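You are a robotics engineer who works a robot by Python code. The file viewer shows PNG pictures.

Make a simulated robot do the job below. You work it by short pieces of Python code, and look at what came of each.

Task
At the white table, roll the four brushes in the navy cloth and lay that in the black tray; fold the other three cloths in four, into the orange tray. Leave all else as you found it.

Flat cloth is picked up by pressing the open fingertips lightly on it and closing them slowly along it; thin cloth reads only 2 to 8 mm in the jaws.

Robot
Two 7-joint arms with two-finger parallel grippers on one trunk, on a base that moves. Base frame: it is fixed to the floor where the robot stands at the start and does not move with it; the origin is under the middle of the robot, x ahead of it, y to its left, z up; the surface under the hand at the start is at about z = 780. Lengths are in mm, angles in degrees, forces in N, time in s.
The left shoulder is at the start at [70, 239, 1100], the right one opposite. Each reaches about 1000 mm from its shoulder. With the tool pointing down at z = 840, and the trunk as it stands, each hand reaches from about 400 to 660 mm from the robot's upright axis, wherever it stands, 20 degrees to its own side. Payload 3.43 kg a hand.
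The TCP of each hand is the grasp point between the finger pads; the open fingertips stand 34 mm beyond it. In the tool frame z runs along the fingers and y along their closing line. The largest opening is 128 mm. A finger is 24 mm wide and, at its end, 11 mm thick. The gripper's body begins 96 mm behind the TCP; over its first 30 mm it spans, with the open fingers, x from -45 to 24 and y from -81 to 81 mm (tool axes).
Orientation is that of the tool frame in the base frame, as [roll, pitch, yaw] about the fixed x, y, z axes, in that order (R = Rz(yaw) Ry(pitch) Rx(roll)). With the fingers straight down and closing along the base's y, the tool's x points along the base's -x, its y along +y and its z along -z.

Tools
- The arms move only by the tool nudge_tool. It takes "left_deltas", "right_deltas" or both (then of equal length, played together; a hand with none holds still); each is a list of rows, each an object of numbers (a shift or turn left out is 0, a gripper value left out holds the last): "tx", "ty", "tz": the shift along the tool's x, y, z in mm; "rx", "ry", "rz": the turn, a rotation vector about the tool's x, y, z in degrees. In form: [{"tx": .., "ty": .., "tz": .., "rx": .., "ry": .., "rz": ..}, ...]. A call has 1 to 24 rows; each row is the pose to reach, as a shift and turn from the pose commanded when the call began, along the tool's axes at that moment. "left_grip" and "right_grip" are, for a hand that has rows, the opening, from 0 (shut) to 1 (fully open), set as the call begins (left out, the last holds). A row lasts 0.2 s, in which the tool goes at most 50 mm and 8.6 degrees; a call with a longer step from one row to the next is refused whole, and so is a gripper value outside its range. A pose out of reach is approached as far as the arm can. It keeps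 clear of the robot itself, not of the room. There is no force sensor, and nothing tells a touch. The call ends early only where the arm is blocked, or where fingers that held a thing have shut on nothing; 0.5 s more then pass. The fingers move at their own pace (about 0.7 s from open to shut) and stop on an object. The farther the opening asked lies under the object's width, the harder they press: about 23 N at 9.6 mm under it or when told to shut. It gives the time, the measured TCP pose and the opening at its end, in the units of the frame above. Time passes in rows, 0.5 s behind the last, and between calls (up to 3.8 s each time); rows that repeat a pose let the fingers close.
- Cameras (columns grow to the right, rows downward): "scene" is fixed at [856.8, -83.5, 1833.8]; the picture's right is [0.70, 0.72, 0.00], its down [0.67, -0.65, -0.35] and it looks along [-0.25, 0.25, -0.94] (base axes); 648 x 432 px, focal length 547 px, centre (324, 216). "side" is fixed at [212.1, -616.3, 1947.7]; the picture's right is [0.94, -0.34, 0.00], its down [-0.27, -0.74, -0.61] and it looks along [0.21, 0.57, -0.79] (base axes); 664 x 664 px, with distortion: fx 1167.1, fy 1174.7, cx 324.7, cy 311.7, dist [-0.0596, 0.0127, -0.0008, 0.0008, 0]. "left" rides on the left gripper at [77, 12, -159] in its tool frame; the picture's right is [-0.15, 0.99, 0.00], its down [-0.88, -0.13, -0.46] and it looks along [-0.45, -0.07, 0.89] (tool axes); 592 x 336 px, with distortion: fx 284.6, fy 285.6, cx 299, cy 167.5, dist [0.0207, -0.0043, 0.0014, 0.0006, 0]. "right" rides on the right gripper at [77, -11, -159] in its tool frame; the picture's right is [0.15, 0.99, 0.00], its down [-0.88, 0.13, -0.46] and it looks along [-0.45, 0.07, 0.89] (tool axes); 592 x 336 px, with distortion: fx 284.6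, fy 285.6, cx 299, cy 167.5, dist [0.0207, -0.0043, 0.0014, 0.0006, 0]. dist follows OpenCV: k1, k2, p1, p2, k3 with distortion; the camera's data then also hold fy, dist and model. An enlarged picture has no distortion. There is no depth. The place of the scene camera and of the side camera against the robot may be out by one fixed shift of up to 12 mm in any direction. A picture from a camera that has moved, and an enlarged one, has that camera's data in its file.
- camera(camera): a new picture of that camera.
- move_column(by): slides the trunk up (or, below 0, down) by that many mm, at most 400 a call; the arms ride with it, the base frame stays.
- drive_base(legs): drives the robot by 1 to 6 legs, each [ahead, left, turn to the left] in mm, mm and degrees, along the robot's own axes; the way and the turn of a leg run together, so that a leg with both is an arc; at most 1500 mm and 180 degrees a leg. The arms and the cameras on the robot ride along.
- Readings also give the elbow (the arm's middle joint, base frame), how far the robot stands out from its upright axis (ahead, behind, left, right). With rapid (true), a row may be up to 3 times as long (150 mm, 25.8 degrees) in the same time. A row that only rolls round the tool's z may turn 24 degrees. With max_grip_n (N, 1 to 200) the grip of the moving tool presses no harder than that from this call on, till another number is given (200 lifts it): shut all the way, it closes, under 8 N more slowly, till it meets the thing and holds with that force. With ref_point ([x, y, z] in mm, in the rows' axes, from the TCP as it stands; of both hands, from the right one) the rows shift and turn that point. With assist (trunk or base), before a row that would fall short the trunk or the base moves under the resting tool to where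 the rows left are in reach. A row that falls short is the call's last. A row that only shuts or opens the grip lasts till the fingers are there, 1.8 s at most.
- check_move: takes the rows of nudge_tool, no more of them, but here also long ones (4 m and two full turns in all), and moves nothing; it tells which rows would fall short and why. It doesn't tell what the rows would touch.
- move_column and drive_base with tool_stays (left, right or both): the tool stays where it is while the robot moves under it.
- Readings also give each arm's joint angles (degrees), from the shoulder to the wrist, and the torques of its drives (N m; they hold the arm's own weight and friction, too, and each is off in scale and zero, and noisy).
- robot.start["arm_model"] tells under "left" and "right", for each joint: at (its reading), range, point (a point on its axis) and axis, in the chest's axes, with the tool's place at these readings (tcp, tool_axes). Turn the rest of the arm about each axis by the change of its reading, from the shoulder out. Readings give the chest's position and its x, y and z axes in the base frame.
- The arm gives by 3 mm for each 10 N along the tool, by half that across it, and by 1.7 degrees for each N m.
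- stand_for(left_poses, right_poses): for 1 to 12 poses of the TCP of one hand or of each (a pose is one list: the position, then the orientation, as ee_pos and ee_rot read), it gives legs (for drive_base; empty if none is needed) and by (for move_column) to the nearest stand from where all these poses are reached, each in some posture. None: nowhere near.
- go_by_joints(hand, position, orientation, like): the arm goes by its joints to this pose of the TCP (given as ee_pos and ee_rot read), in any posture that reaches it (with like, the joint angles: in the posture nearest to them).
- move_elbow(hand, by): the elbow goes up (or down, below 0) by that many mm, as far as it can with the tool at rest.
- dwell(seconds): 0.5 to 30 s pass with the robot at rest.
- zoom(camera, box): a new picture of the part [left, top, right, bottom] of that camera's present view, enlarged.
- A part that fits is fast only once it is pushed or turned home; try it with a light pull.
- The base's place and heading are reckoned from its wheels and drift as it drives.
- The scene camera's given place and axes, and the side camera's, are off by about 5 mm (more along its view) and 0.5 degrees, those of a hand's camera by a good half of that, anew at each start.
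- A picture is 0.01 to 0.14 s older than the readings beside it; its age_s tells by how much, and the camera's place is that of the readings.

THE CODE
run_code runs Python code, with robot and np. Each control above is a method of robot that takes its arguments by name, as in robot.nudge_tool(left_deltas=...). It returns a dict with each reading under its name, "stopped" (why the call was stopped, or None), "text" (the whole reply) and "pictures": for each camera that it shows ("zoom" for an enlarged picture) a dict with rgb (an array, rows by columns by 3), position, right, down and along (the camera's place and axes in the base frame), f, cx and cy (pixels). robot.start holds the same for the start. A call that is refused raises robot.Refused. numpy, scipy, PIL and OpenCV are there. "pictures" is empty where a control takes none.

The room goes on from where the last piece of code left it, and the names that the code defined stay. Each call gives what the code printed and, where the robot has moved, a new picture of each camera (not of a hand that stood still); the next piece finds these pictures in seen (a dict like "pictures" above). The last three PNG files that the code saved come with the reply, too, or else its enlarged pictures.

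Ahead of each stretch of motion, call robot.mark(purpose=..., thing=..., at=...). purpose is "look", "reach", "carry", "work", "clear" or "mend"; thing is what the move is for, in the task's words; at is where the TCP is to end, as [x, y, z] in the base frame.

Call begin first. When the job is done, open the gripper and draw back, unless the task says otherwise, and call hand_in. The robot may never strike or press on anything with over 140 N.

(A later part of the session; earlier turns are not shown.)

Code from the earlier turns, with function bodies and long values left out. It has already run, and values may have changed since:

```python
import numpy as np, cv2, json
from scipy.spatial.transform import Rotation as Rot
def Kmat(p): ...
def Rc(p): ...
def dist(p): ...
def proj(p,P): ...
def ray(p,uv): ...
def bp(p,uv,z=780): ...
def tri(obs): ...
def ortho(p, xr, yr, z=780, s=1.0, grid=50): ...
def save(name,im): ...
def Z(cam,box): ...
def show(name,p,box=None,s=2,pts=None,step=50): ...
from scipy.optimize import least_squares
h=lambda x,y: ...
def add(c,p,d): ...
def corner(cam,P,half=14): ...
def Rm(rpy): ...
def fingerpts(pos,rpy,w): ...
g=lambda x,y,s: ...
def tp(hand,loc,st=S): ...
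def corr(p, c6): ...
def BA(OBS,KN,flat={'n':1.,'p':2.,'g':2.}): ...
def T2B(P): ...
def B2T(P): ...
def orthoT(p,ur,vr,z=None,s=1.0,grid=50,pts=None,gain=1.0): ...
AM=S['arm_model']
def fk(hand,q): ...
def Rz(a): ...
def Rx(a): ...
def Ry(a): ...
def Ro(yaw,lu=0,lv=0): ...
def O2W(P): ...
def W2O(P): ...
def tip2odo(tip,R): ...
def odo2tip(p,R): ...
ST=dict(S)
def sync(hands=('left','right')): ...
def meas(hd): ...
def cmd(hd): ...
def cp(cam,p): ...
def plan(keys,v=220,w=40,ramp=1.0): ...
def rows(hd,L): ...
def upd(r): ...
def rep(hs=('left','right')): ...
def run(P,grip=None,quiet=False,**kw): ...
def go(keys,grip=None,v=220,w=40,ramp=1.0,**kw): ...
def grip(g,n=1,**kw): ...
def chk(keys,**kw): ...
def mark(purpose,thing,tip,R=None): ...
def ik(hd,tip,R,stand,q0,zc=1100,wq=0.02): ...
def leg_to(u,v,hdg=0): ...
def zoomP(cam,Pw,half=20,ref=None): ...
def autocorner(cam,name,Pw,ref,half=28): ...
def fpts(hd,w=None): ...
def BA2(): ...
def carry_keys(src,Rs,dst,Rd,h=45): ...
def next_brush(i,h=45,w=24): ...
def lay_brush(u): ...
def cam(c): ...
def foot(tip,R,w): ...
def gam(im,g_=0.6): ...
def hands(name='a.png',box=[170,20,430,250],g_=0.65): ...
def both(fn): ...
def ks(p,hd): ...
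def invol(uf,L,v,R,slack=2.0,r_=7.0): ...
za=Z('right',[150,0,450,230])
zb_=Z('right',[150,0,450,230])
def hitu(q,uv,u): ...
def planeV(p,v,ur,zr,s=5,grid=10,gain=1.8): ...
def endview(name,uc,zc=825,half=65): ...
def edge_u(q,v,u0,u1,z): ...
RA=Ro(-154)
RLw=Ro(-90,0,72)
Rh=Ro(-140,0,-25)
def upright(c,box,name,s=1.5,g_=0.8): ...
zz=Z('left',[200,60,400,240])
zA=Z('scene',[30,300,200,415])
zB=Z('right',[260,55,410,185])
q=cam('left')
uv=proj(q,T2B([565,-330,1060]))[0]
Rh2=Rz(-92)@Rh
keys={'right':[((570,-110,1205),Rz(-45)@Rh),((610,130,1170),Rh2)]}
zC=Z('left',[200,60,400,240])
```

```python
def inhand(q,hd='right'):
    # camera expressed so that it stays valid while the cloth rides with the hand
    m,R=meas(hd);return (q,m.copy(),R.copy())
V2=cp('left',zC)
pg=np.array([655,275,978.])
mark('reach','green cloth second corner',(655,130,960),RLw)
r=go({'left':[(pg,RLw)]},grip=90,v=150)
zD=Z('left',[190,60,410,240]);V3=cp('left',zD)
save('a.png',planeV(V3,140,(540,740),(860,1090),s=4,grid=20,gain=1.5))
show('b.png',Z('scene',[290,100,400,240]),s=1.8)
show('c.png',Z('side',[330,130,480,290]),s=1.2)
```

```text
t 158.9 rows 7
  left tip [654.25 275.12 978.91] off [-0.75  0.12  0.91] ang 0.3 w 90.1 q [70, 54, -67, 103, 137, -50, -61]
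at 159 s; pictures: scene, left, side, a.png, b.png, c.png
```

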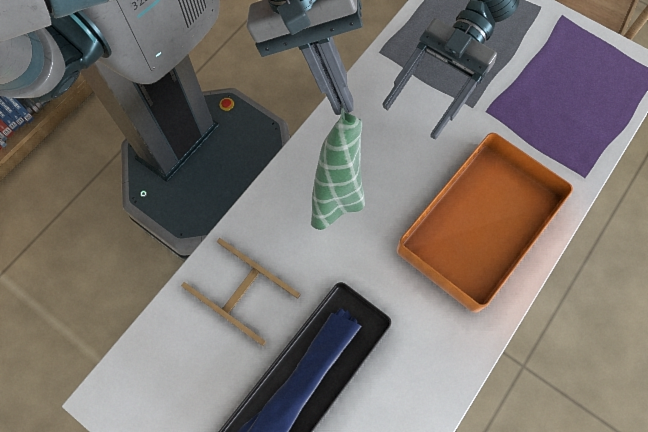

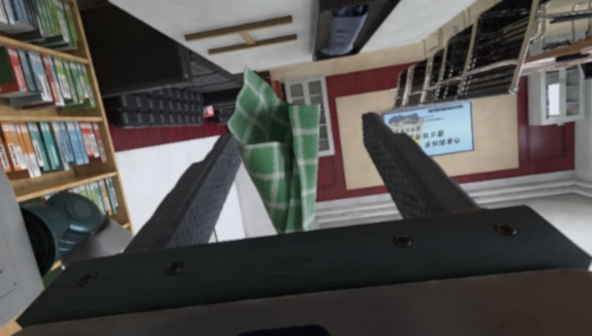

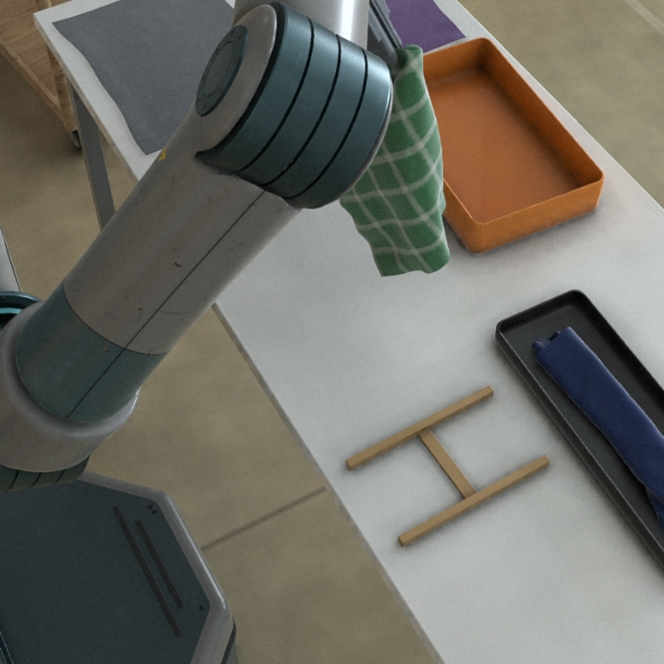

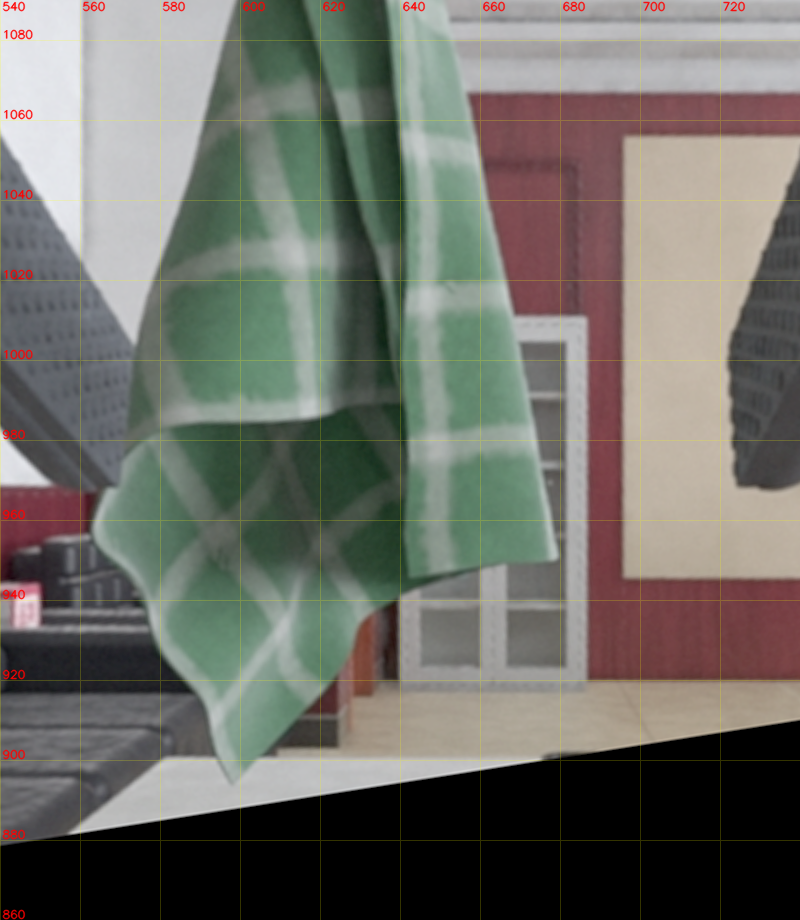

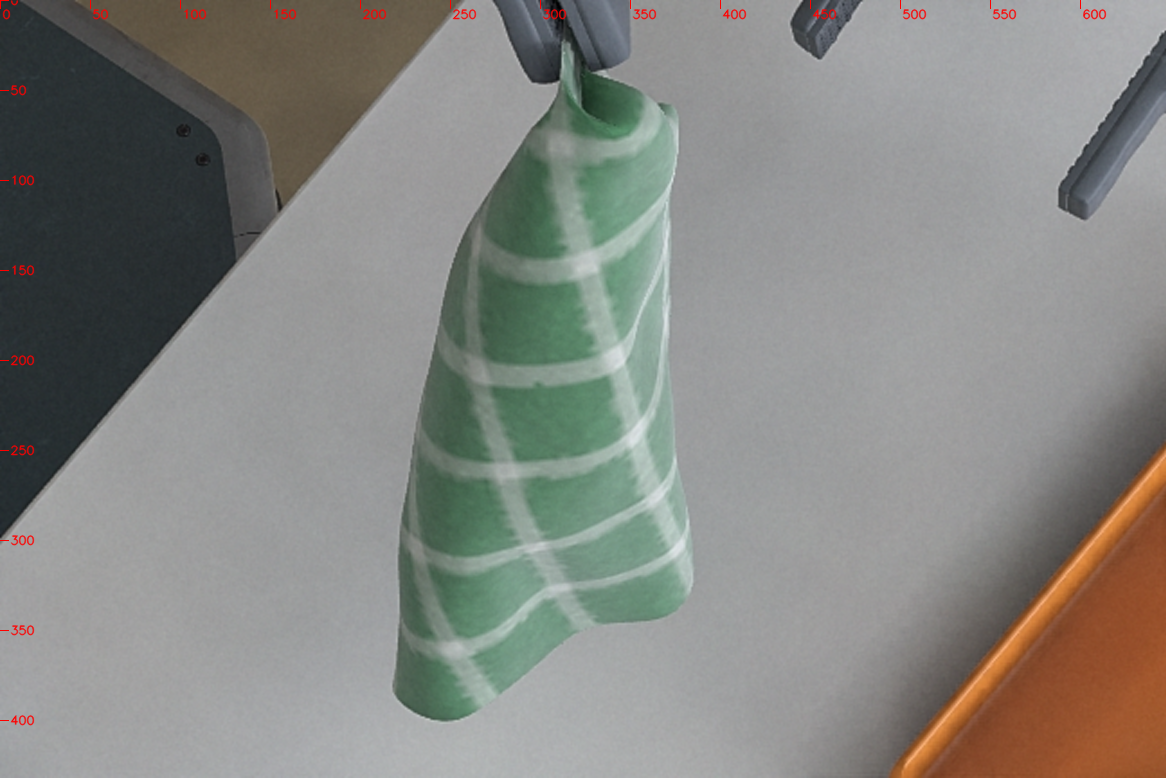

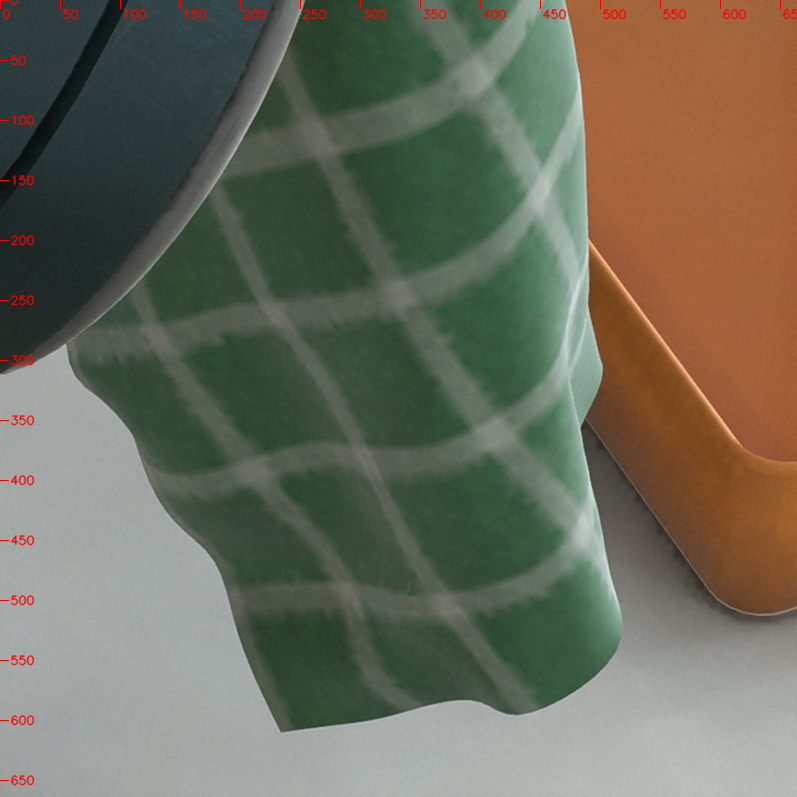

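```python
rep()
tip1=np.array([538.16,-329.28,1255.64]);tip2=meas('right')[0]
def xf(P): return Rz(-92)@(np.array(P,float)-tip1)+tip2
def trirays(rs):
    A=np.zeros((3,3));b=np.zeros(3)
    for o,p in rs:
        d=(np.array(p,float)-o);d/=np.linalg.norm(d);M=np.eye(3)-np.outer(d,d);A+=M;b+=M@o
    X=np.linalg.solve(A,b)
    return X,[round(float(np.linalg.norm(np.cross(X-o,(np.array(p,float)-o)/np.linalg.norm(np.array(p,float)-o)))),1) for o,p in rs]
C1=B2T(V2['position']);C3=B2T(V3['position'])
for nm,p1,p3 in [('B',(528.5,-330,1035.5),(642,140,945.5)),('stripe1 x first cross',(535,-330,1071),(648,140,977)),('stripe2 end',(551,-330,1043),(678,140,950)),('C',(596,-330,967),(598.5,140,893.5)),('Dflap',(511,-330,1063),(605,140,984))]:
    print(nm,trirays([(xf(C1),xf(p1)),(C3,p3)]))
print('C by V2,V3',trirays([(C1,(587,150,887)),(C3,(598.5,140,893.5))]))
print('Dstripe by V2,V3',trirays([(C1,(618,150,985)),(C3,(616,140,987))]))
def Rpoint(az,pitch): return Rz(az+90)@Ro(-90,0,90-pitch)
RB=Rpoint(-50,7);print(RB[:,2])
gB=np.array([661,131,960.])
chk({'left':[(gB-RB[:,2]*75,RB),(gB,RB)]})
```

```text
  left tip [654.25 275.12 978.91] off [-0.75  0.12  0.91] ang 0.3 w 90.1 q [70, 54, -67, 103, 137, -50, -61]
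  right tip [ 608.69  130.86 1171.03] off [-1.31  0.86  1.03] ang 0.2 w 3.4 q [151, 20, -116, 107, -60, 71, 126]
B (array([641.91, 137.4 , 946.17]), [0.8, 0.8])
stripe1 x first cross (array([647.73, 130.49, 978.79]), [1.5, 1.5])
stripe2 end (array([678.99, 112.95, 949.1 ]), [0.5, 0.5])
C (array([585.59,  74.02, 881.33]), [2.0, 2.0])
Dflap (array([607.94, 158.22, 980.84]), [2.3, 2.3])
C by V2,V3 (array([587.28,  84.33, 881.76]), [0.3, 0.3])
Dstripe by V2,V3 (array([617.76, 150.32, 985.68]), [0.8, 0.8])
[ 0.64 -0.76 -0.12]
N 9 every row is in reach
at 159 s; pictures: scene, side
```

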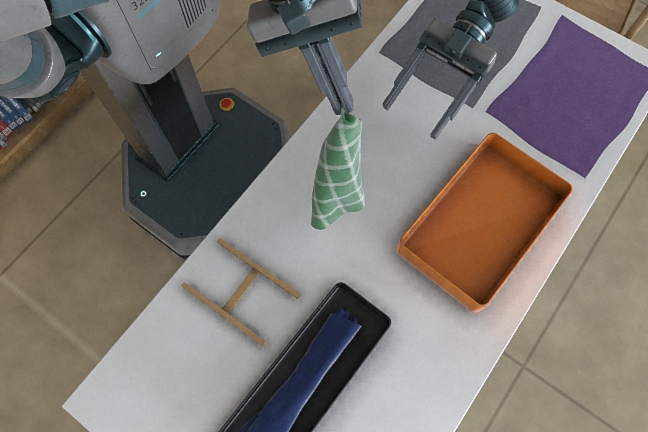

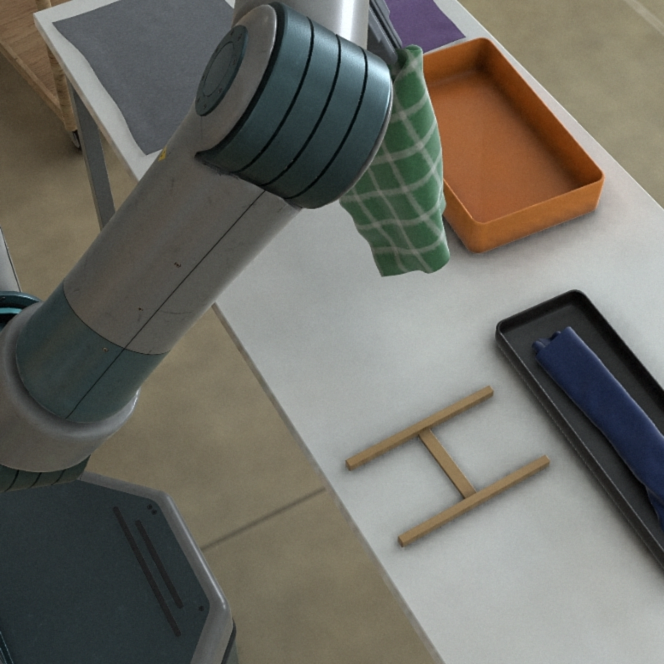

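```python
RB=Rpoint(-45,6);gB=np.array([660,121.5,958.])
mark('reach','green cloth second corner',gB,RB)
r=go({'left':[((625,225,970),Rpoint(-62,10)),(gB-RB[:,2]*62,RB,120)]},grip=36,v=150)
zD=Z('left',[190,40,410,220]);q=cp('left',zD)
pts=T2B(np.array([[641.9,137.4,946.2],[679,113,949],gB]+foot(gB,RB,36)))
im=show(None,gam(zD['rgb'],0.7),pts=proj(q,pts),s=2,step=0);save('a.png',im[::-1].copy())
```

```text
t 162.2 rows 8
  left tip [615.64 164.76 965.95] off [-0.76 -0.34  1.47] ang 0.3 w 36.1 q [39, 34, -52, 143, 11, -56, 44]
at 163 s; pictures: scene, left, side, a.png
```

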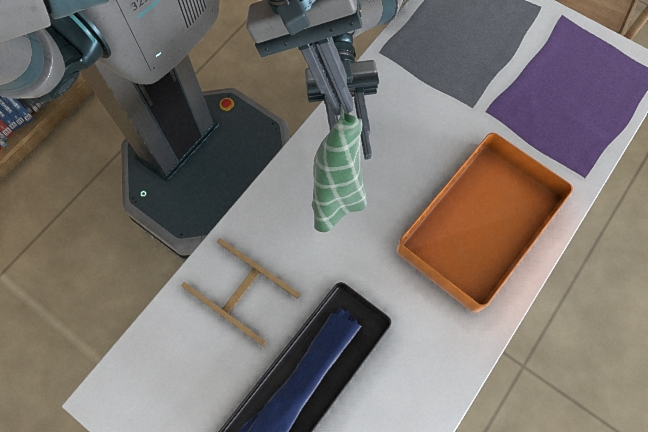

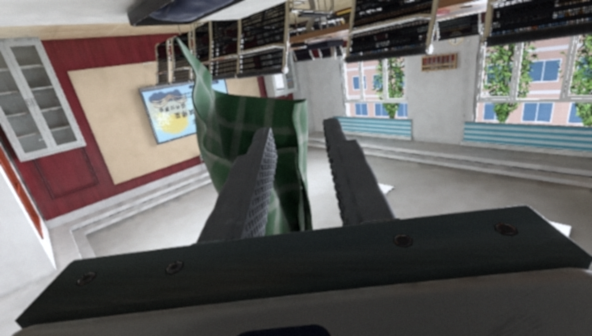

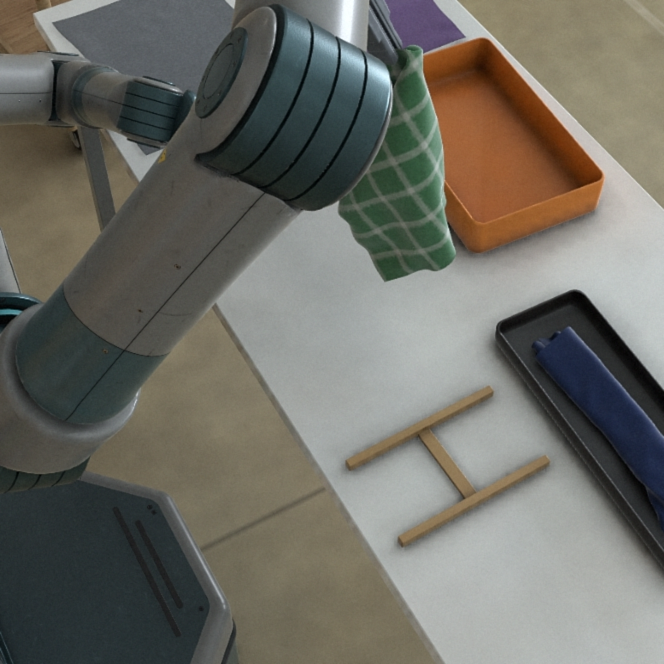

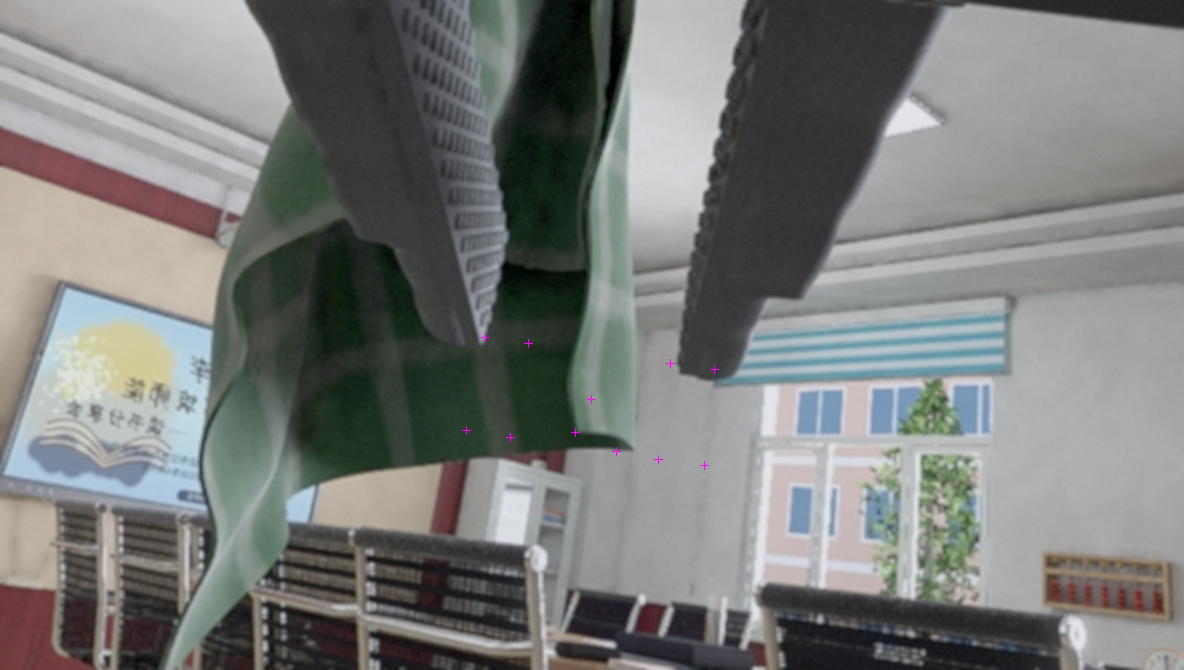

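```python
rep();print('elbow',B2T(O2W(ST['left_elbow'])))
assert np.linalg.norm(meas('left')[0]-np.array([615.6,164.8,966]))<4
gB=np.array([660.5,122,957.])
r=go({'left':[(gB,RB,70)]},ramp=1.5)
za=Z('left',[190,40,410,220])
r=grip({'left':0},max_grip_n=22)
zb_=Z('left',[190,40,410,220])
save('a.png',np.hstack([gam(za['rgb'],0.7)[::-1],gam(zb_['rgb'],0.7)[::-1]]))
show('b.png',Z('scene',[290,100,400,240]),s=1.5,step=0)
```

```text
left tip [615.64 164.76 965.95] off [-0.76 -0.34  1.47] ang 0.3 w 36.1 q [39, 34, -52, 143, 11, -56, 44]
  right tip [ 608.67  130.42 1170.92] off [-1.33  0.42  0.92] ang 0.2 w 3.4 q [151, 20, -116, 107, -60, 71, 125]
elbow [382.04 644.71 826.  ]
STOPPED stopped in row 6 (left hand): the arm was blocked; the commanded pose is now the measured one
time_s: 165.8
left_ee_pos: [581.1, 263.6, 959.6]
left_ee_rot: [177.6, 83.2, 142.6]
left_grip_width: 36.1
left_joint angles: [40.7, 30.6, -53.7, 136.4, 10.8, -54.0, 42.0]
left_joint torques: [28.51, -7.67, 9.68, 2.92, -0.86, 1.05, -0.24]
left_elbow: [287.0, 675.0, 823.0]
right_ee_pos: [559.4, 222.5, 1203.2]
right_ee_rot: [-159.9, -15.9, -45.1]
right_grip_width: 3.4
right_joint angles: [151.0, 19.5, -116.7, 106.6, -59.9, 70.7, 125.2]
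right_joint torques: [17.87, -0.19, 7.69, -5.97, -0.09, -0.45, 0.62]
right_elbow: [366.0, -112.0, 1454.0]
left joints allow a turn about the tool's z of: [310.0, -140.0]
trunk travel left (down, up): [-580.0, 360.0]
robot x, y, heading: [25.1, 189.4, 9.5]
stands out: [600.0, 300.0, 520.0, 430.0]
chest position: [25.0, 190.9, 1099.5]
chest axes: [[0.9866, 0.1631, 0.0034], [-0.1631, 0.9866, 0.0003], [-0.0033, -0.0008, 1.0]]
stopped in row 6 (left hand): the arm was blocked; the commanded pose is now the measured one
  left tip [640.48 145.82 955.58] off [-20.02  23.82  -1.42] ang 1.0 w 36.1 q [41, 31, -54, 136, 11, -54, 42]
Traceback (most recent call last):
  File "code69", line 5, in <module>
    r=go({'left':[(gB,RB,70)]},ramp=1.5)
  File "code11", line 85, in go
    def go(keys,grip=None,v=220,w=40,ramp=1.0,**kw): return run(plan(keys,v,w,ramp),grip,**kw)
                                                            ~~~^^^^^^^^^^^^^^^^^^^^^^^^^^^^^^^
  File "code11", line 82, in run
    print('STOPPED',r['stopped']);print(r['text']);rep(hs);sync(hs);raise RuntimeError('stopped')
                                                                    ^^^^^^^^^^^^^^^^^^^^^^^^^^^^^
RuntimeError: stopped
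at 166 s; pictures: scene, right, left, side
```

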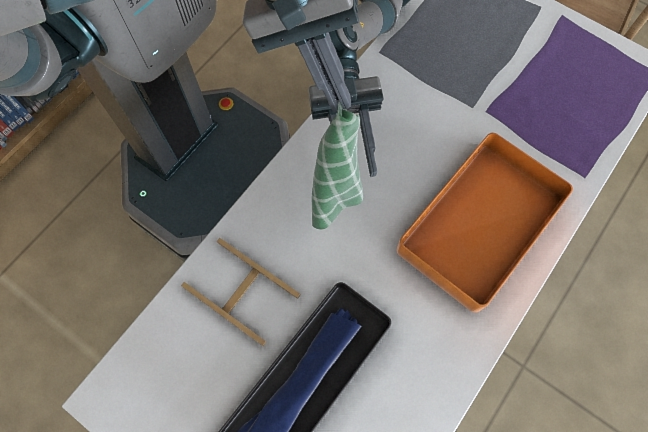

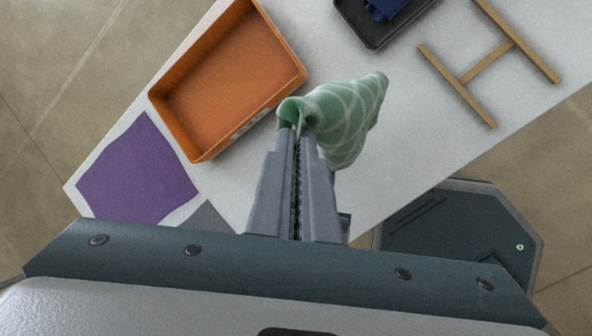

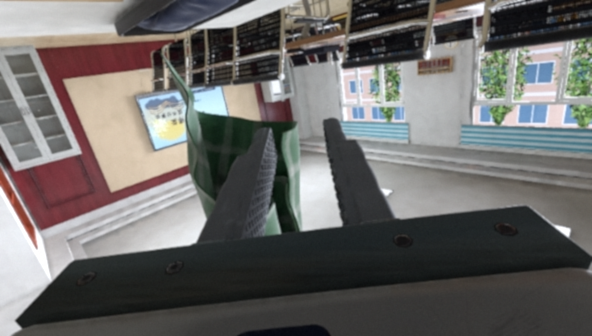

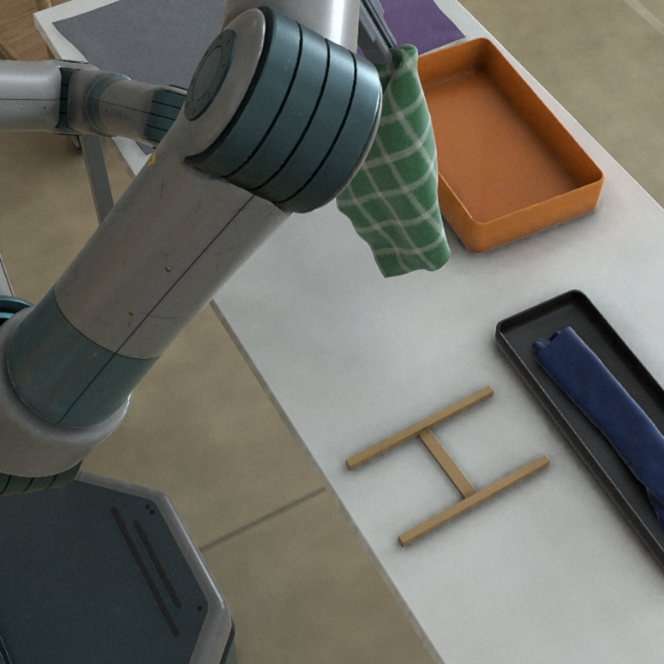

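```python
def rep(hs=('left','right')):
    for hd in hs:
        m,Rm_=meas(hd);c,Rc_=cmd(hd)
        print(' ',hd,'tip',m,'off',m-c,'ang %.1f'%np.degrees(Rot.from_matrix(Rm_@Rc_.T).magnitude()),'w',ST[hd+'_grip_width'],'q',np.round(ST[hd+'_joint angles']).astype(int).tolist(),'elb',np.round(B2T(O2W(ST[hd+'_elbow']))))
mark('mend','left elbow',meas('left')[0],RB)
r=robot.move_elbow(hand='left',by=260);upd(r);print(r['text']);rep()
```

```text
time_s: 167.8
left_ee_pos: [582.6, 262.2, 956.5]
left_ee_rot: [175.7, 83.2, 140.6]
left_grip_width: 36.1
left_joint angles: [40.6, 31.0, -54.3, 136.5, 9.8, -53.5, 42.6]
left_joint torques: [14.15, 1.1, 7.01, 1.7, -1.01, 1.22, -0.22]
left_elbow: [285.0, 678.0, 824.0]
left hand out of reach, approached as far as the arm can: row 1
right_ee_pos: [562.9, 220.8, 1202.4]
right_ee_rot: [-159.9, -15.7, -45.1]
right_grip_width: 3.4
right_joint angles: [151.0, 19.4, -116.7, 106.6, -59.9, 70.7, 125.2]
right_joint torques: [16.85, -0.17, 6.88, -6.59, -0.34, -0.59, 0.74]
right_elbow: [366.0, -111.0, 1455.0]
trunk travel left (down, up): [-580.0, 360.0]
robot x, y, heading: [31.4, 193.8, 9.4]
stands out: [600.0, 300.0, 520.0, 430.0]
chest position: [28.3, 189.1, 1100.2]
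chest axes: [[0.9866, 0.1629, 0.0009], [-0.1629, 0.9866, 0.0031], [-0.0004, -0.0032, 1.0]]
stopped (left hand): the arm was blocked; the commanded pose is now the measured one
  left tip [641.69 144.15 952.49] off [ 1.21 -1.66 -3.09] ang 0.3 w 36.1 q [41, 31, -54, 136, 10, -54, 43] elb [392. 627. 824.]
  right tip [ 605.92  129.95 1171.66] off [-4.08 -0.05  1.66] ang 0.5 w 3.4 q [151, 19, -117, 107, -60, 71, 125] elb [ 343. -165. 1455.]
at 168 s; pictures: scene, left, side
```

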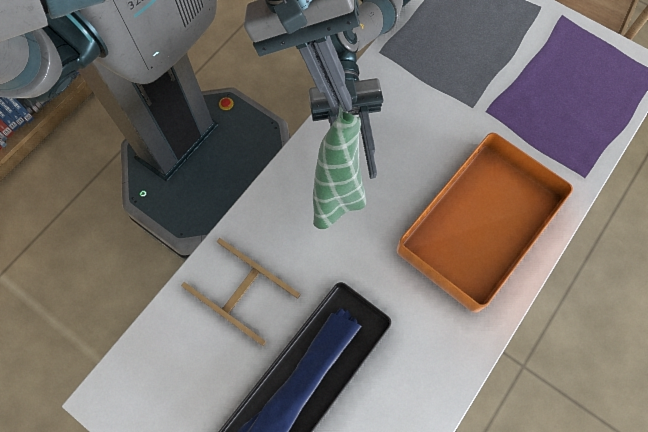

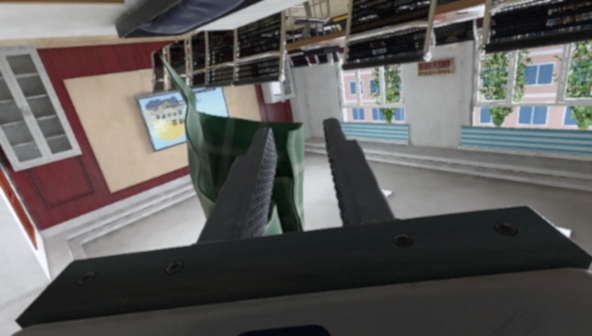

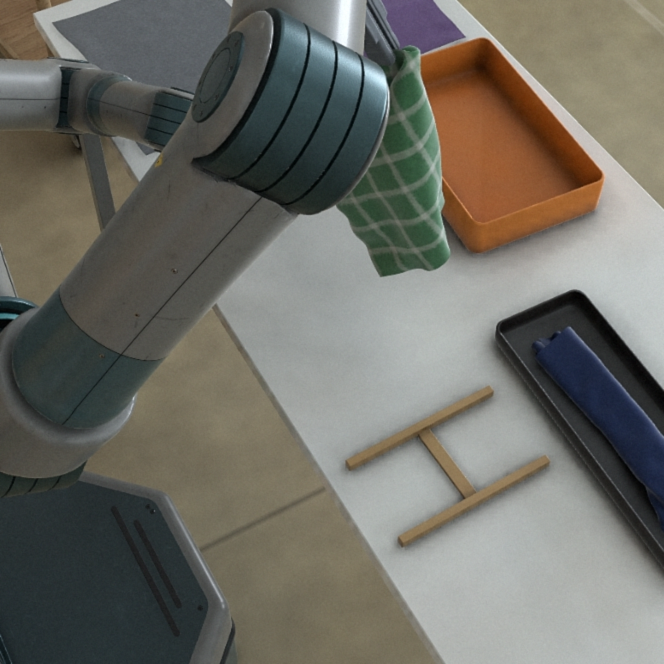

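```python
mark('mend','left elbow',meas('left')[0]+[0,0,80],RB)
r=robot.move_column(by=80);upd(r);print(r['text']);sync();rep()
```

```text
time_s: 169.7
left_ee_pos: [583.4, 264.7, 1033.8]
left_ee_rot: [-179.6, 83.0, 145.4]
left_grip_width: 36.1
left_joint angles: [40.7, 30.8, -54.4, 136.9, 9.8, -54.1, 42.9]
left_joint torques: [16.8, 3.4, 7.74, 2.04, -1.04, 1.25, -0.15]
left_elbow: [286.0, 677.0, 903.0]
right_ee_pos: [563.9, 225.0, 1280.8]
right_ee_rot: [-160.2, -15.9, -45.0]
right_grip_width: 3.4
right_joint angles: [151.3, 19.5, -116.6, 106.9, -59.8, 70.8, 125.4]
right_joint torques: [16.58, 0.14, 7.64, -7.84, -0.33, -0.52, 0.63]
right_elbow: [364.0, -112.0, 1535.0]
trunk travel left (down, up): [-660.0, 280.0]
robot x, y, heading: [31.3, 193.6, 9.4]
stands out: [600.0, 300.0, 520.0, 430.0]
chest position: [31.8, 193.3, 1179.2]
chest axes: [[0.9865, 0.1635, -0.003], [-0.1635, 0.9866, -0.0004], [0.0029, 0.0008, 1.0]]
  left tip [ 642.91  146.53 1029.66] off [0. 0. 0.] ang 0.0 w 36.1 q [41, 31, -54, 137, 10, -54, 43] elb [393. 626. 903.]
  right tip [ 607.54  133.76 1250.03] off [0. 0. 0.] ang 0.0 w 3.4 q [151, 20, -117, 107, -60, 71, 125] elb [ 341. -165. 1535.]
at 170 s; pictures: scene, right, left, side
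```

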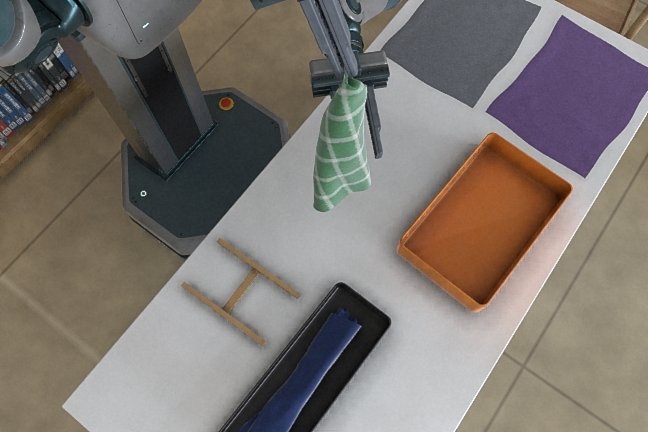

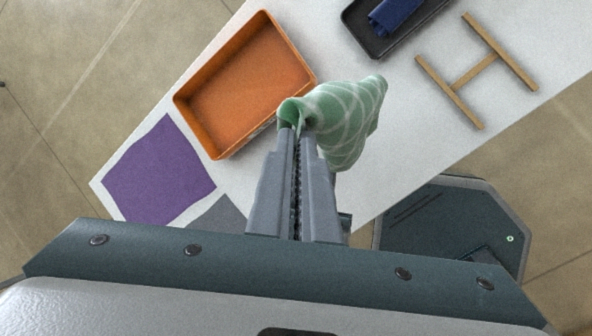

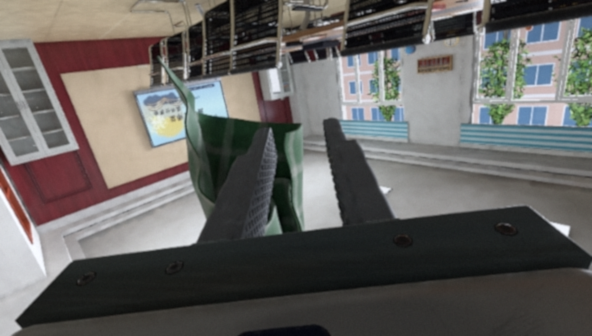

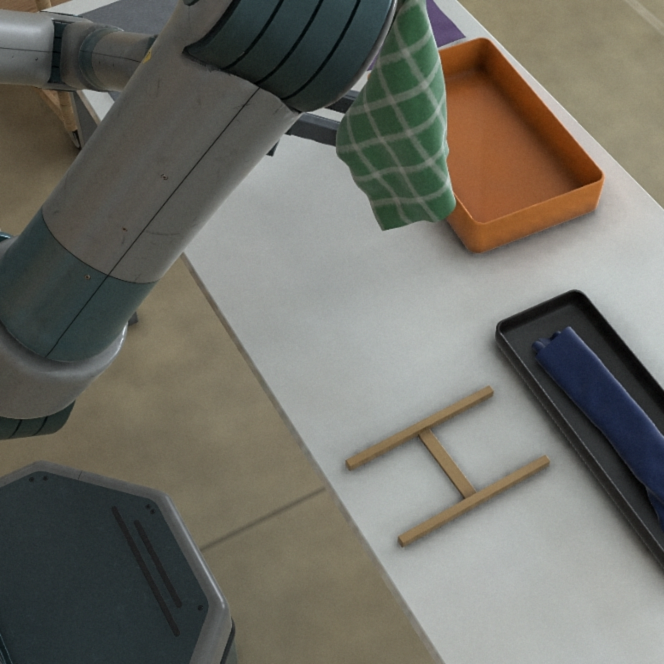

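```python
r=robot.move_elbow(hand='left',by=250);upd(r);print(r['stopped']);rep()
assert not r['stopped']
sync(['left'])
gB=np.array([659.5,125,1036.5])
mark('reach','green cloth second corner',gB,RB)
r=go({'left':[(gB,RB,50)]},ramp=1.2)
za=Z('left',[190,40,410,220])
save('a.png',cv2.resize(gam(za['rgb'],0.6)[::-1],None,fx=2,fy=2))
show('b.png',Z('scene',[290,90,400,230]),s=1.5,step=0)
```

```text
None
  left tip [ 643.56  146.71 1030.67] off [0.65 0.19 1.02] ang 0.2 w 36.1 q [87, 36, -110, 137, -18, -58, 101] elb [ 491.  659. 1148.]
  right tip [ 608.02  134.03 1250.55] off [0.49 0.27 0.52] ang 0.1 w 3.4 q [151, 20, -116, 107, -60, 71, 125] elb [ 340. -165. 1535.]
t 175.2 rows 4
  left tip [ 659.19  124.75 1036.21] off [-0.31 -0.25 -0.29] ang 0.4 w 36.1 q [87, 34, -108, 133, -16, -56, 101] elb [ 503.  641. 1149.]
at 176 s; pictures: scene, left, side, a.png, b.png
```

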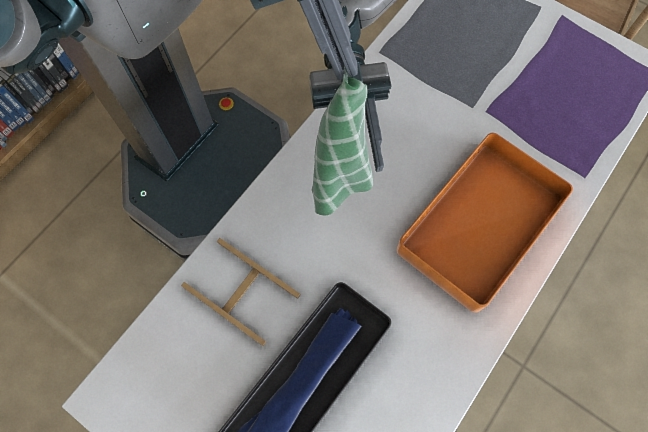

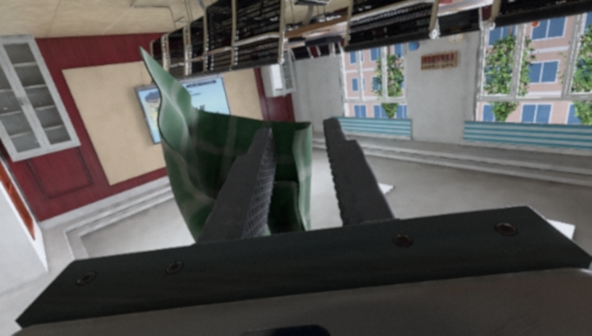

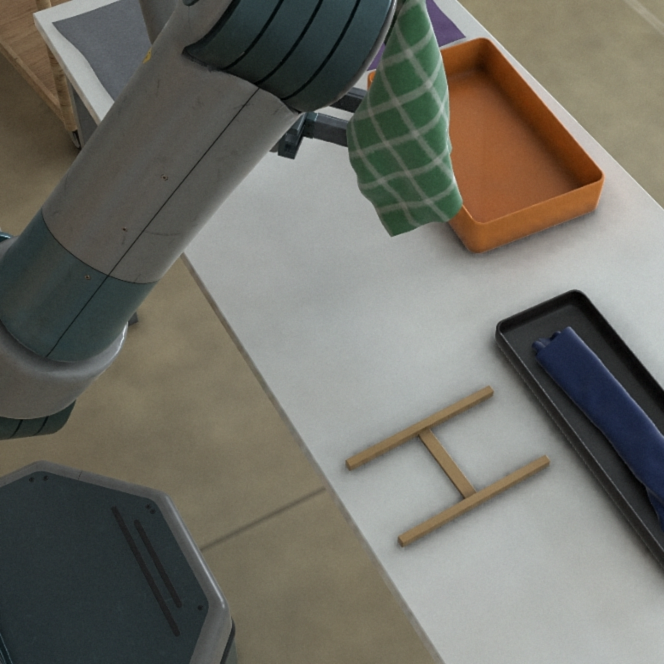

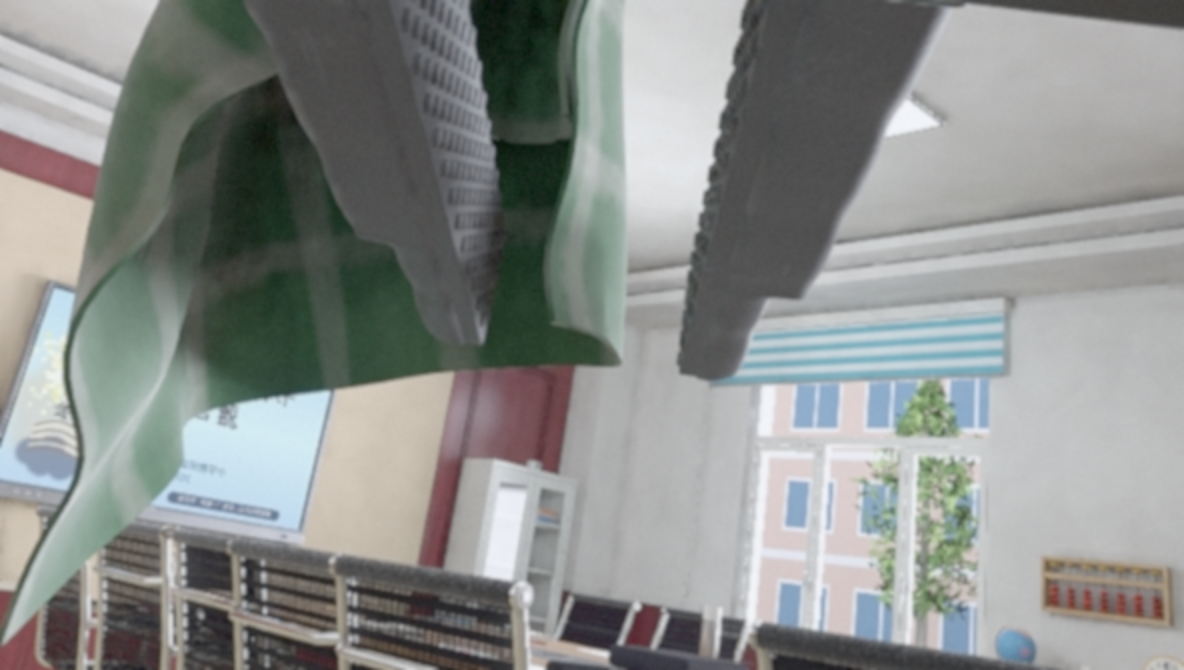

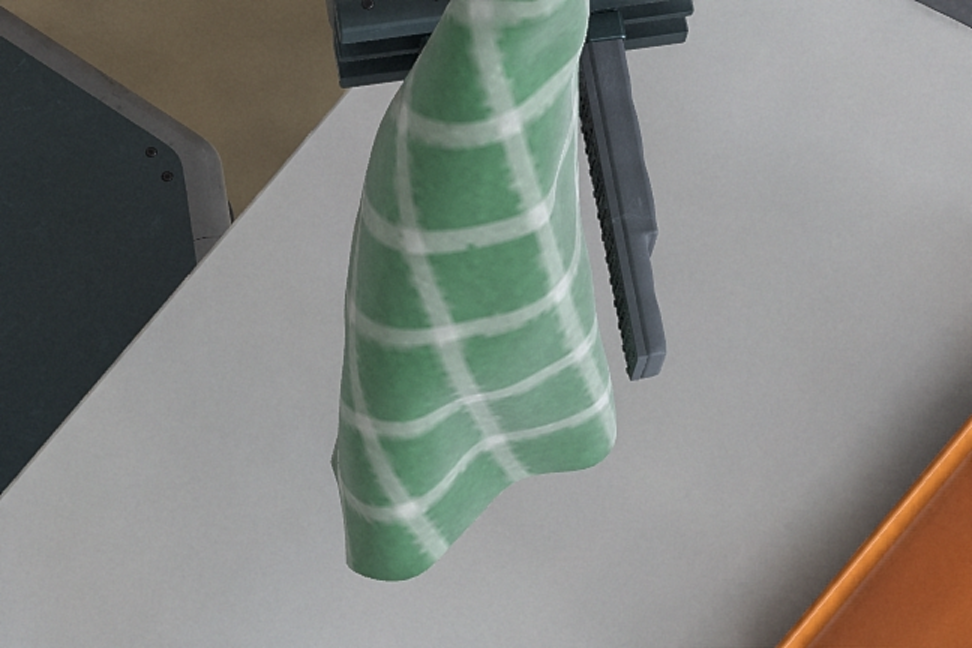

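```python
q=cp('left',za);H=za['rgb'].shape[0]
m,Rl=meas('left')
for nm,(x,y) in [('B',(555,325)),('bend',(621,364))]:
    uv=(x/2,H-1-y/2);d=B2T(ray(q,uv)[0]);o=B2T(q['position'])
    for zz_ in (1023,1026,1029):
        P=o+d*(zz_-o[2])/d[2];print(nm,P,'tool',Rl.T@(P-m))
```

```text
B [ 634.7   145.65 1023.  ] tool [ 16.71  -2.51 -30.42]
B [ 643.06  135.79 1026.  ] tool [ 12.3   -3.57 -17.95]
B [ 651.43  125.94 1029.  ] tool [ 7.88 -4.63 -5.48]
bend [ 658.98  137.04 1023.  ] tool [14.09  8.58 -7.32]
bend [ 669.21  126.53 1026.  ] tool [9.47 8.38 6.92]
bend [ 679.43  116.01 1029.  ] tool [ 4.86  8.17 21.16]
at 176 s; pictures: none, as the robot has not moved
```

```python
r=grip({'left':0},max_grip_n=22)
za=Z('left',[190,40,410,220])
save('a.png',cv2.resize(gam(za['rgb'],0.6)[::-1],None,fx=1.5,fy=1.5))
show('b.png',Z('scene',[290,90,400,230]),s=1.5,step=0)
```

```text
t 176.4 rows 1
  left tip [ 659.36  124.53 1036.11] off [-0.14 -0.47 -0.39] ang 0.5 w 2.0 q [87, 34, -108, 133, -16, -56, 100] elb [ 503.  640. 1149.]
at 178 s; pictures: scene, left, side, a.png, b.png
```

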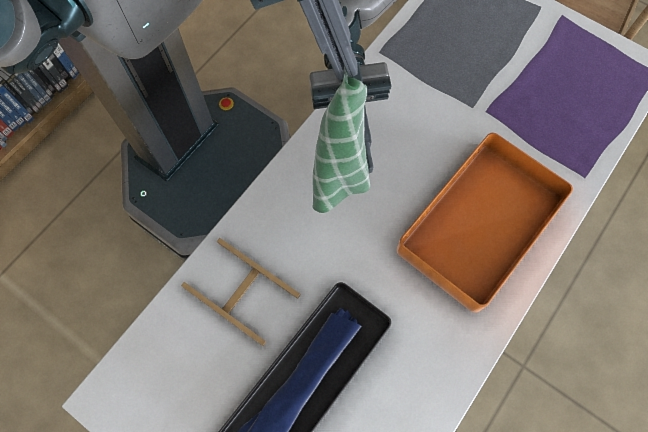

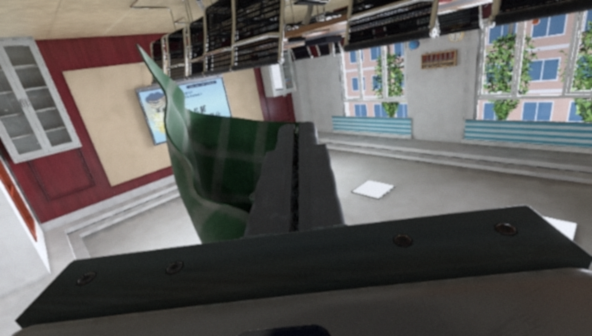

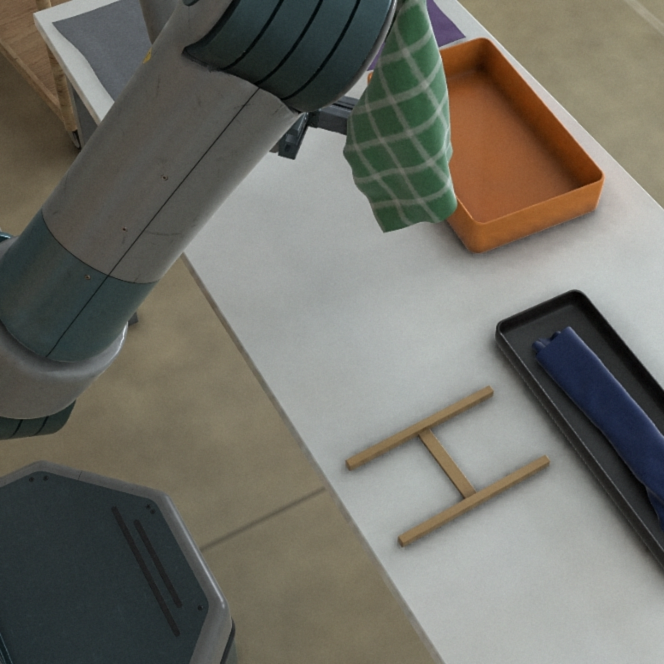

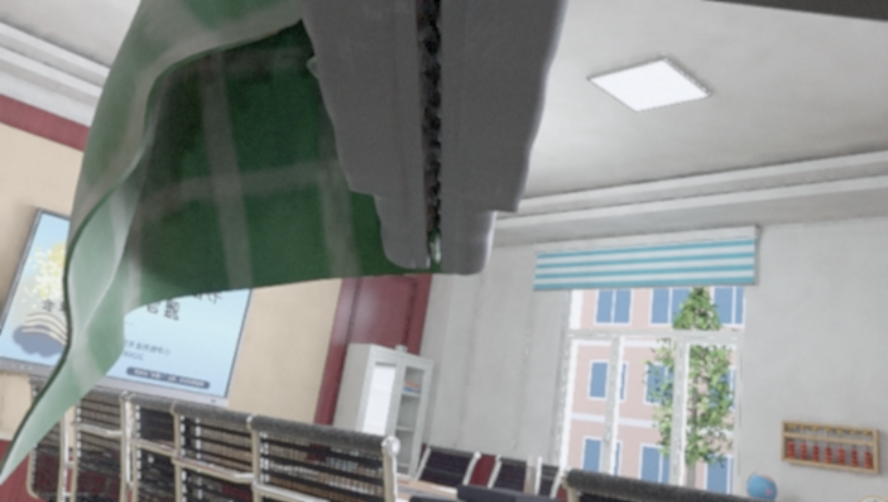

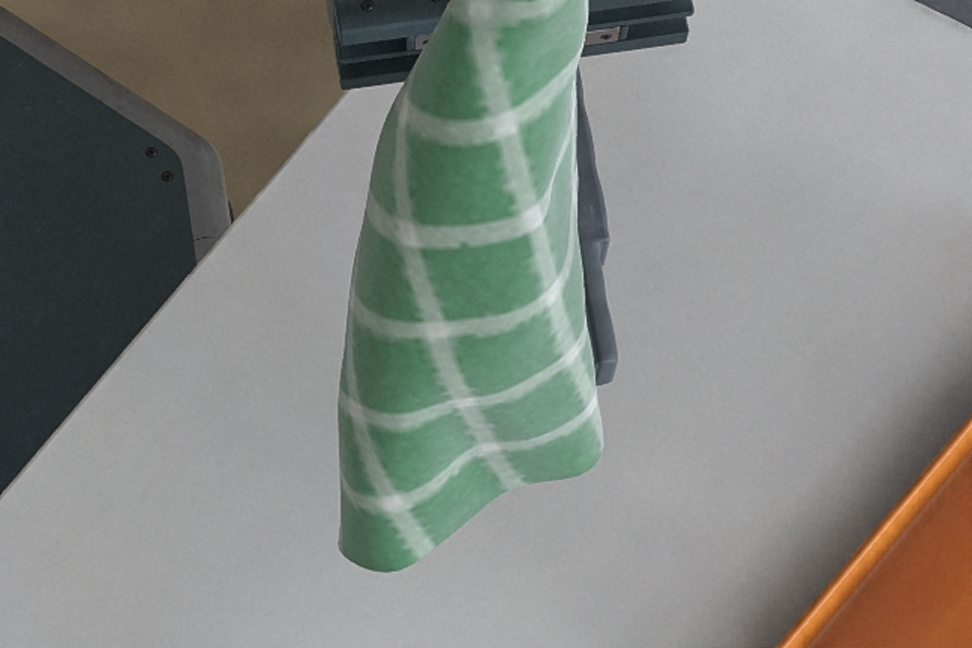

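```python
from scipy.spatial.transform import Slerp
cr,Rr=cmd('right');cl,Rl=cmd('left')
slR=Slerp([0,1],Rot.from_matrix([Rr,Ro(-90)]))
KR=[];KL=[]
for f,M,d,sep,az,pit in [(0.33,(640,165,1135),(0.17,0.49,-0.86),212,-60,36),(0.66,(655,210,1105),(0.08,0.86,-0.5),208,-76,63),(1,(672,246,1075),(0,1,0),210,-90,90)]:
    d=np.array(d)/np.linalg.norm(d);M=np.array(M,float)
    KR.append((M-d*sep/2,slR(f).as_matrix()));KL.append((M+d*sep/2,Rpoint(az,pit)))
keys={'right':KR,'left':KL}
P=plan(keys,v=150,w=38,ramp=2)
seps=[np.linalg.norm(odo2tip(*a)[0]-odo2tip(*b)[0]) for a,b in zip(P['right'],P['left'])];print(np.round(seps))
chk(keys,v=150,w=38,ramp=2)
def simik(hd,L,step=2):
    q=np.array(ST[hd+'_joint angles']);cpos=np.array(ST['chest position']);Rch=np.array(ST['chest axes']).T;rg=np.array(AM[hd]['range'])
    for i,(p,R) in enumerate(L):
        pt=Rch.T@(p-cpos);Rt=Rch.T@R;q0=q.copy()
        def res(q):
            a,B,_,_=fk(hd,q);return np.r_[(a-pt),200*Rot.from_matrix(B@Rt.T).as_rotvec(),0.03*(q-q0)]
        s=least_squares(res,np.clip(q,rg[:,0]+2.1,rg[:,1]-2.1),bounds=(rg[:,0]+2,rg[:,1]-2));q=s.x
        if i%step==0 or i==len(L)-1: print(hd,i,np.round(q).astype(int),'elb',np.round(B2T(O2W(Rch@fk(hd,q)[2][3]+cpos))),'err %.1f'%np.linalg.norm(s.fun[:6]))
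simik('left',P['left'],3);simik('right',P['right'],4)
```

```text
[219. 218. 215. 214. 212. 212. 212. 212. 211. 210. 209. 208. 208. 208. 208. 208. 208. 209. 209. 210. 210.]
N 21 every row is in reach
left 0 [  88   35 -108  133  -15  -54  101] elb [ 499.  647. 1155.] err 0.0
left 3 [ 105   40 -118  132    5  -35   97] elb [ 467.  683. 1257.] err 0.0
left 6 [ 128   36 -138  125   19  -10   93] elb [ 428.  662. 1383.] err 0.0
left 9 [ 118   44 -117  116  107  -34   -3] elb [ 424.  708. 1320.] err 0.0
left 12 [ 119   42 -114  107  119  -53  -19] elb [ 432.  694. 1331.] err 0.0
left 15 [ 121   37 -114  100  121  -67  -27] elb [ 445.  662. 1354.] err 0.0
left 18 [ 123   31 -116   95  120  -77  -33] elb [ 456.  624. 1378.] err 0.0
left 20 [ 124   29 -117   94  119  -80  -35] elb [ 459.  610. 1386.] err 0.0
right 0 [ 150   20 -116  106  -60   71  123] elb [ 344. -168. 1531.] err 0.0
right 4 [ 144   26 -112  106  -62   73   93] elb [ 371. -212. 1495.] err 0.0
right 8 [ 136   29 -107  103  -61   76   60] elb [ 407. -228. 1453.] err 0.0
right 12 [ 127   27 -104   99  -62   79   29] elb [ 449. -218. 1411.] err 0.0
right 16 [ 119   23 -102   93  -64   84   -2] elb [ 486. -188. 1373.] err 0.0
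right 20 [ 114   19 -102   88  -67   88  -24] elb [ 510. -156. 1346.] err 0.0
at 178 s; pictures: scene, side
```

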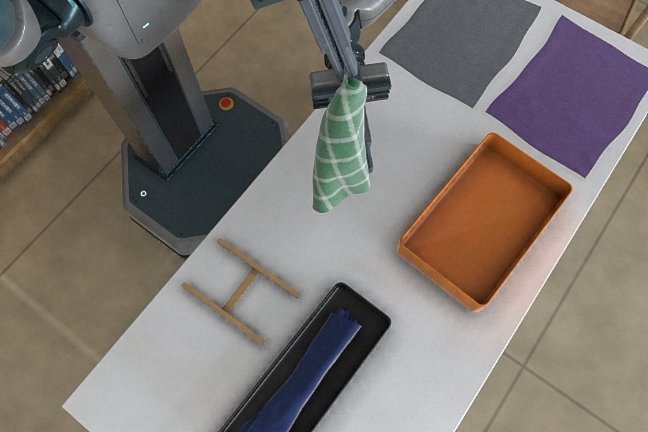

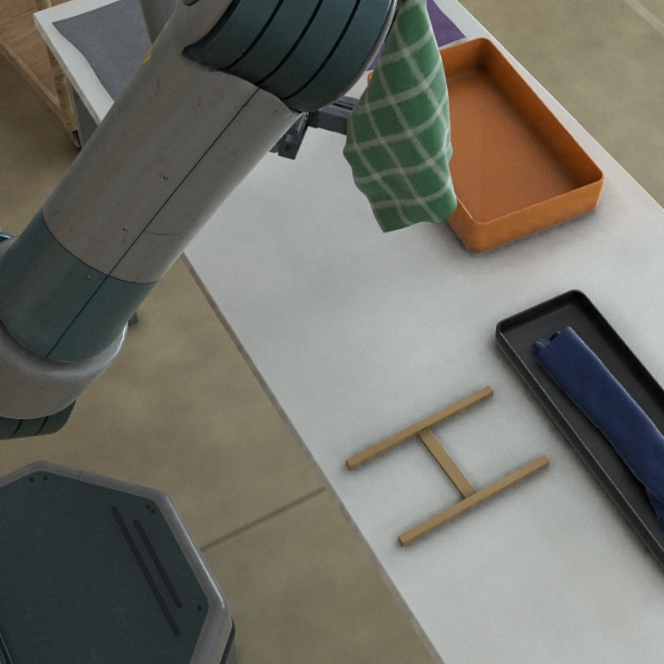

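```python
KL=[(KL[0][0],Rpoint(-36,42)),(KL[1][0],Rpoint(-52,74)),(KL[2][0],Ro(-90))]
keys={'right':KR,'left':KL}
P=plan(keys,v=150,w=38,ramp=2)
simik('left',P['left'],3);chk(keys,v=150,w=38,ramp=2)
mark('work','green cloth',KL[2][0],Ro(-90))
r=run(P)
show('a.png',Z('scene',[270,30,470,260]),s=1.8,step=0)
```

```text
left 0 [  88   34 -108  133  -14  -57  101] elb [ 502.  642. 1154.] err 0.0
left 3 [ 102   34 -111  137   16  -59   97] elb [ 494.  645. 1248.] err 0.0
left 6 [ 118   35 -116  132   47  -49   85] elb [ 462.  649. 1339.] err 0.0
left 9 [ 126   35 -119  121   86  -46   49] elb [ 438.  649. 1381.] err 0.0
left 12 [ 123   34 -115  109  109  -60   18] elb [ 447.  647. 1369.] err 0.0
left 15 [ 122   33 -114  101  115  -71   -3] elb [ 455.  637. 1366.] err 0.0
left 18 [ 121   31 -112   95  116  -81  -25] elb [ 464.  622. 1366.] err 0.0
left 20 [ 121   30 -111   94  116  -84  -33] elb [ 466.  619. 1366.] err 0.0
N 21 every row is in reach
t 182.6 rows 21
  right tip [ 672.2   141.52 1075.  ] off [0.2  0.52 0.  ] ang 0.1 w 3.4 q [115, 19, -101, 89, -67, 88, -22] elb [ 510. -159. 1347.]
  left tip [ 672.48  351.04 1075.  ] off [0.48 0.04 0.  ] ang 0.2 w 2.0 q [124, 29, -116, 95, 119, -81, -33] elb [ 459.  614. 1386.]
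at 183 s; pictures: scene, right, left, side, a.png
```

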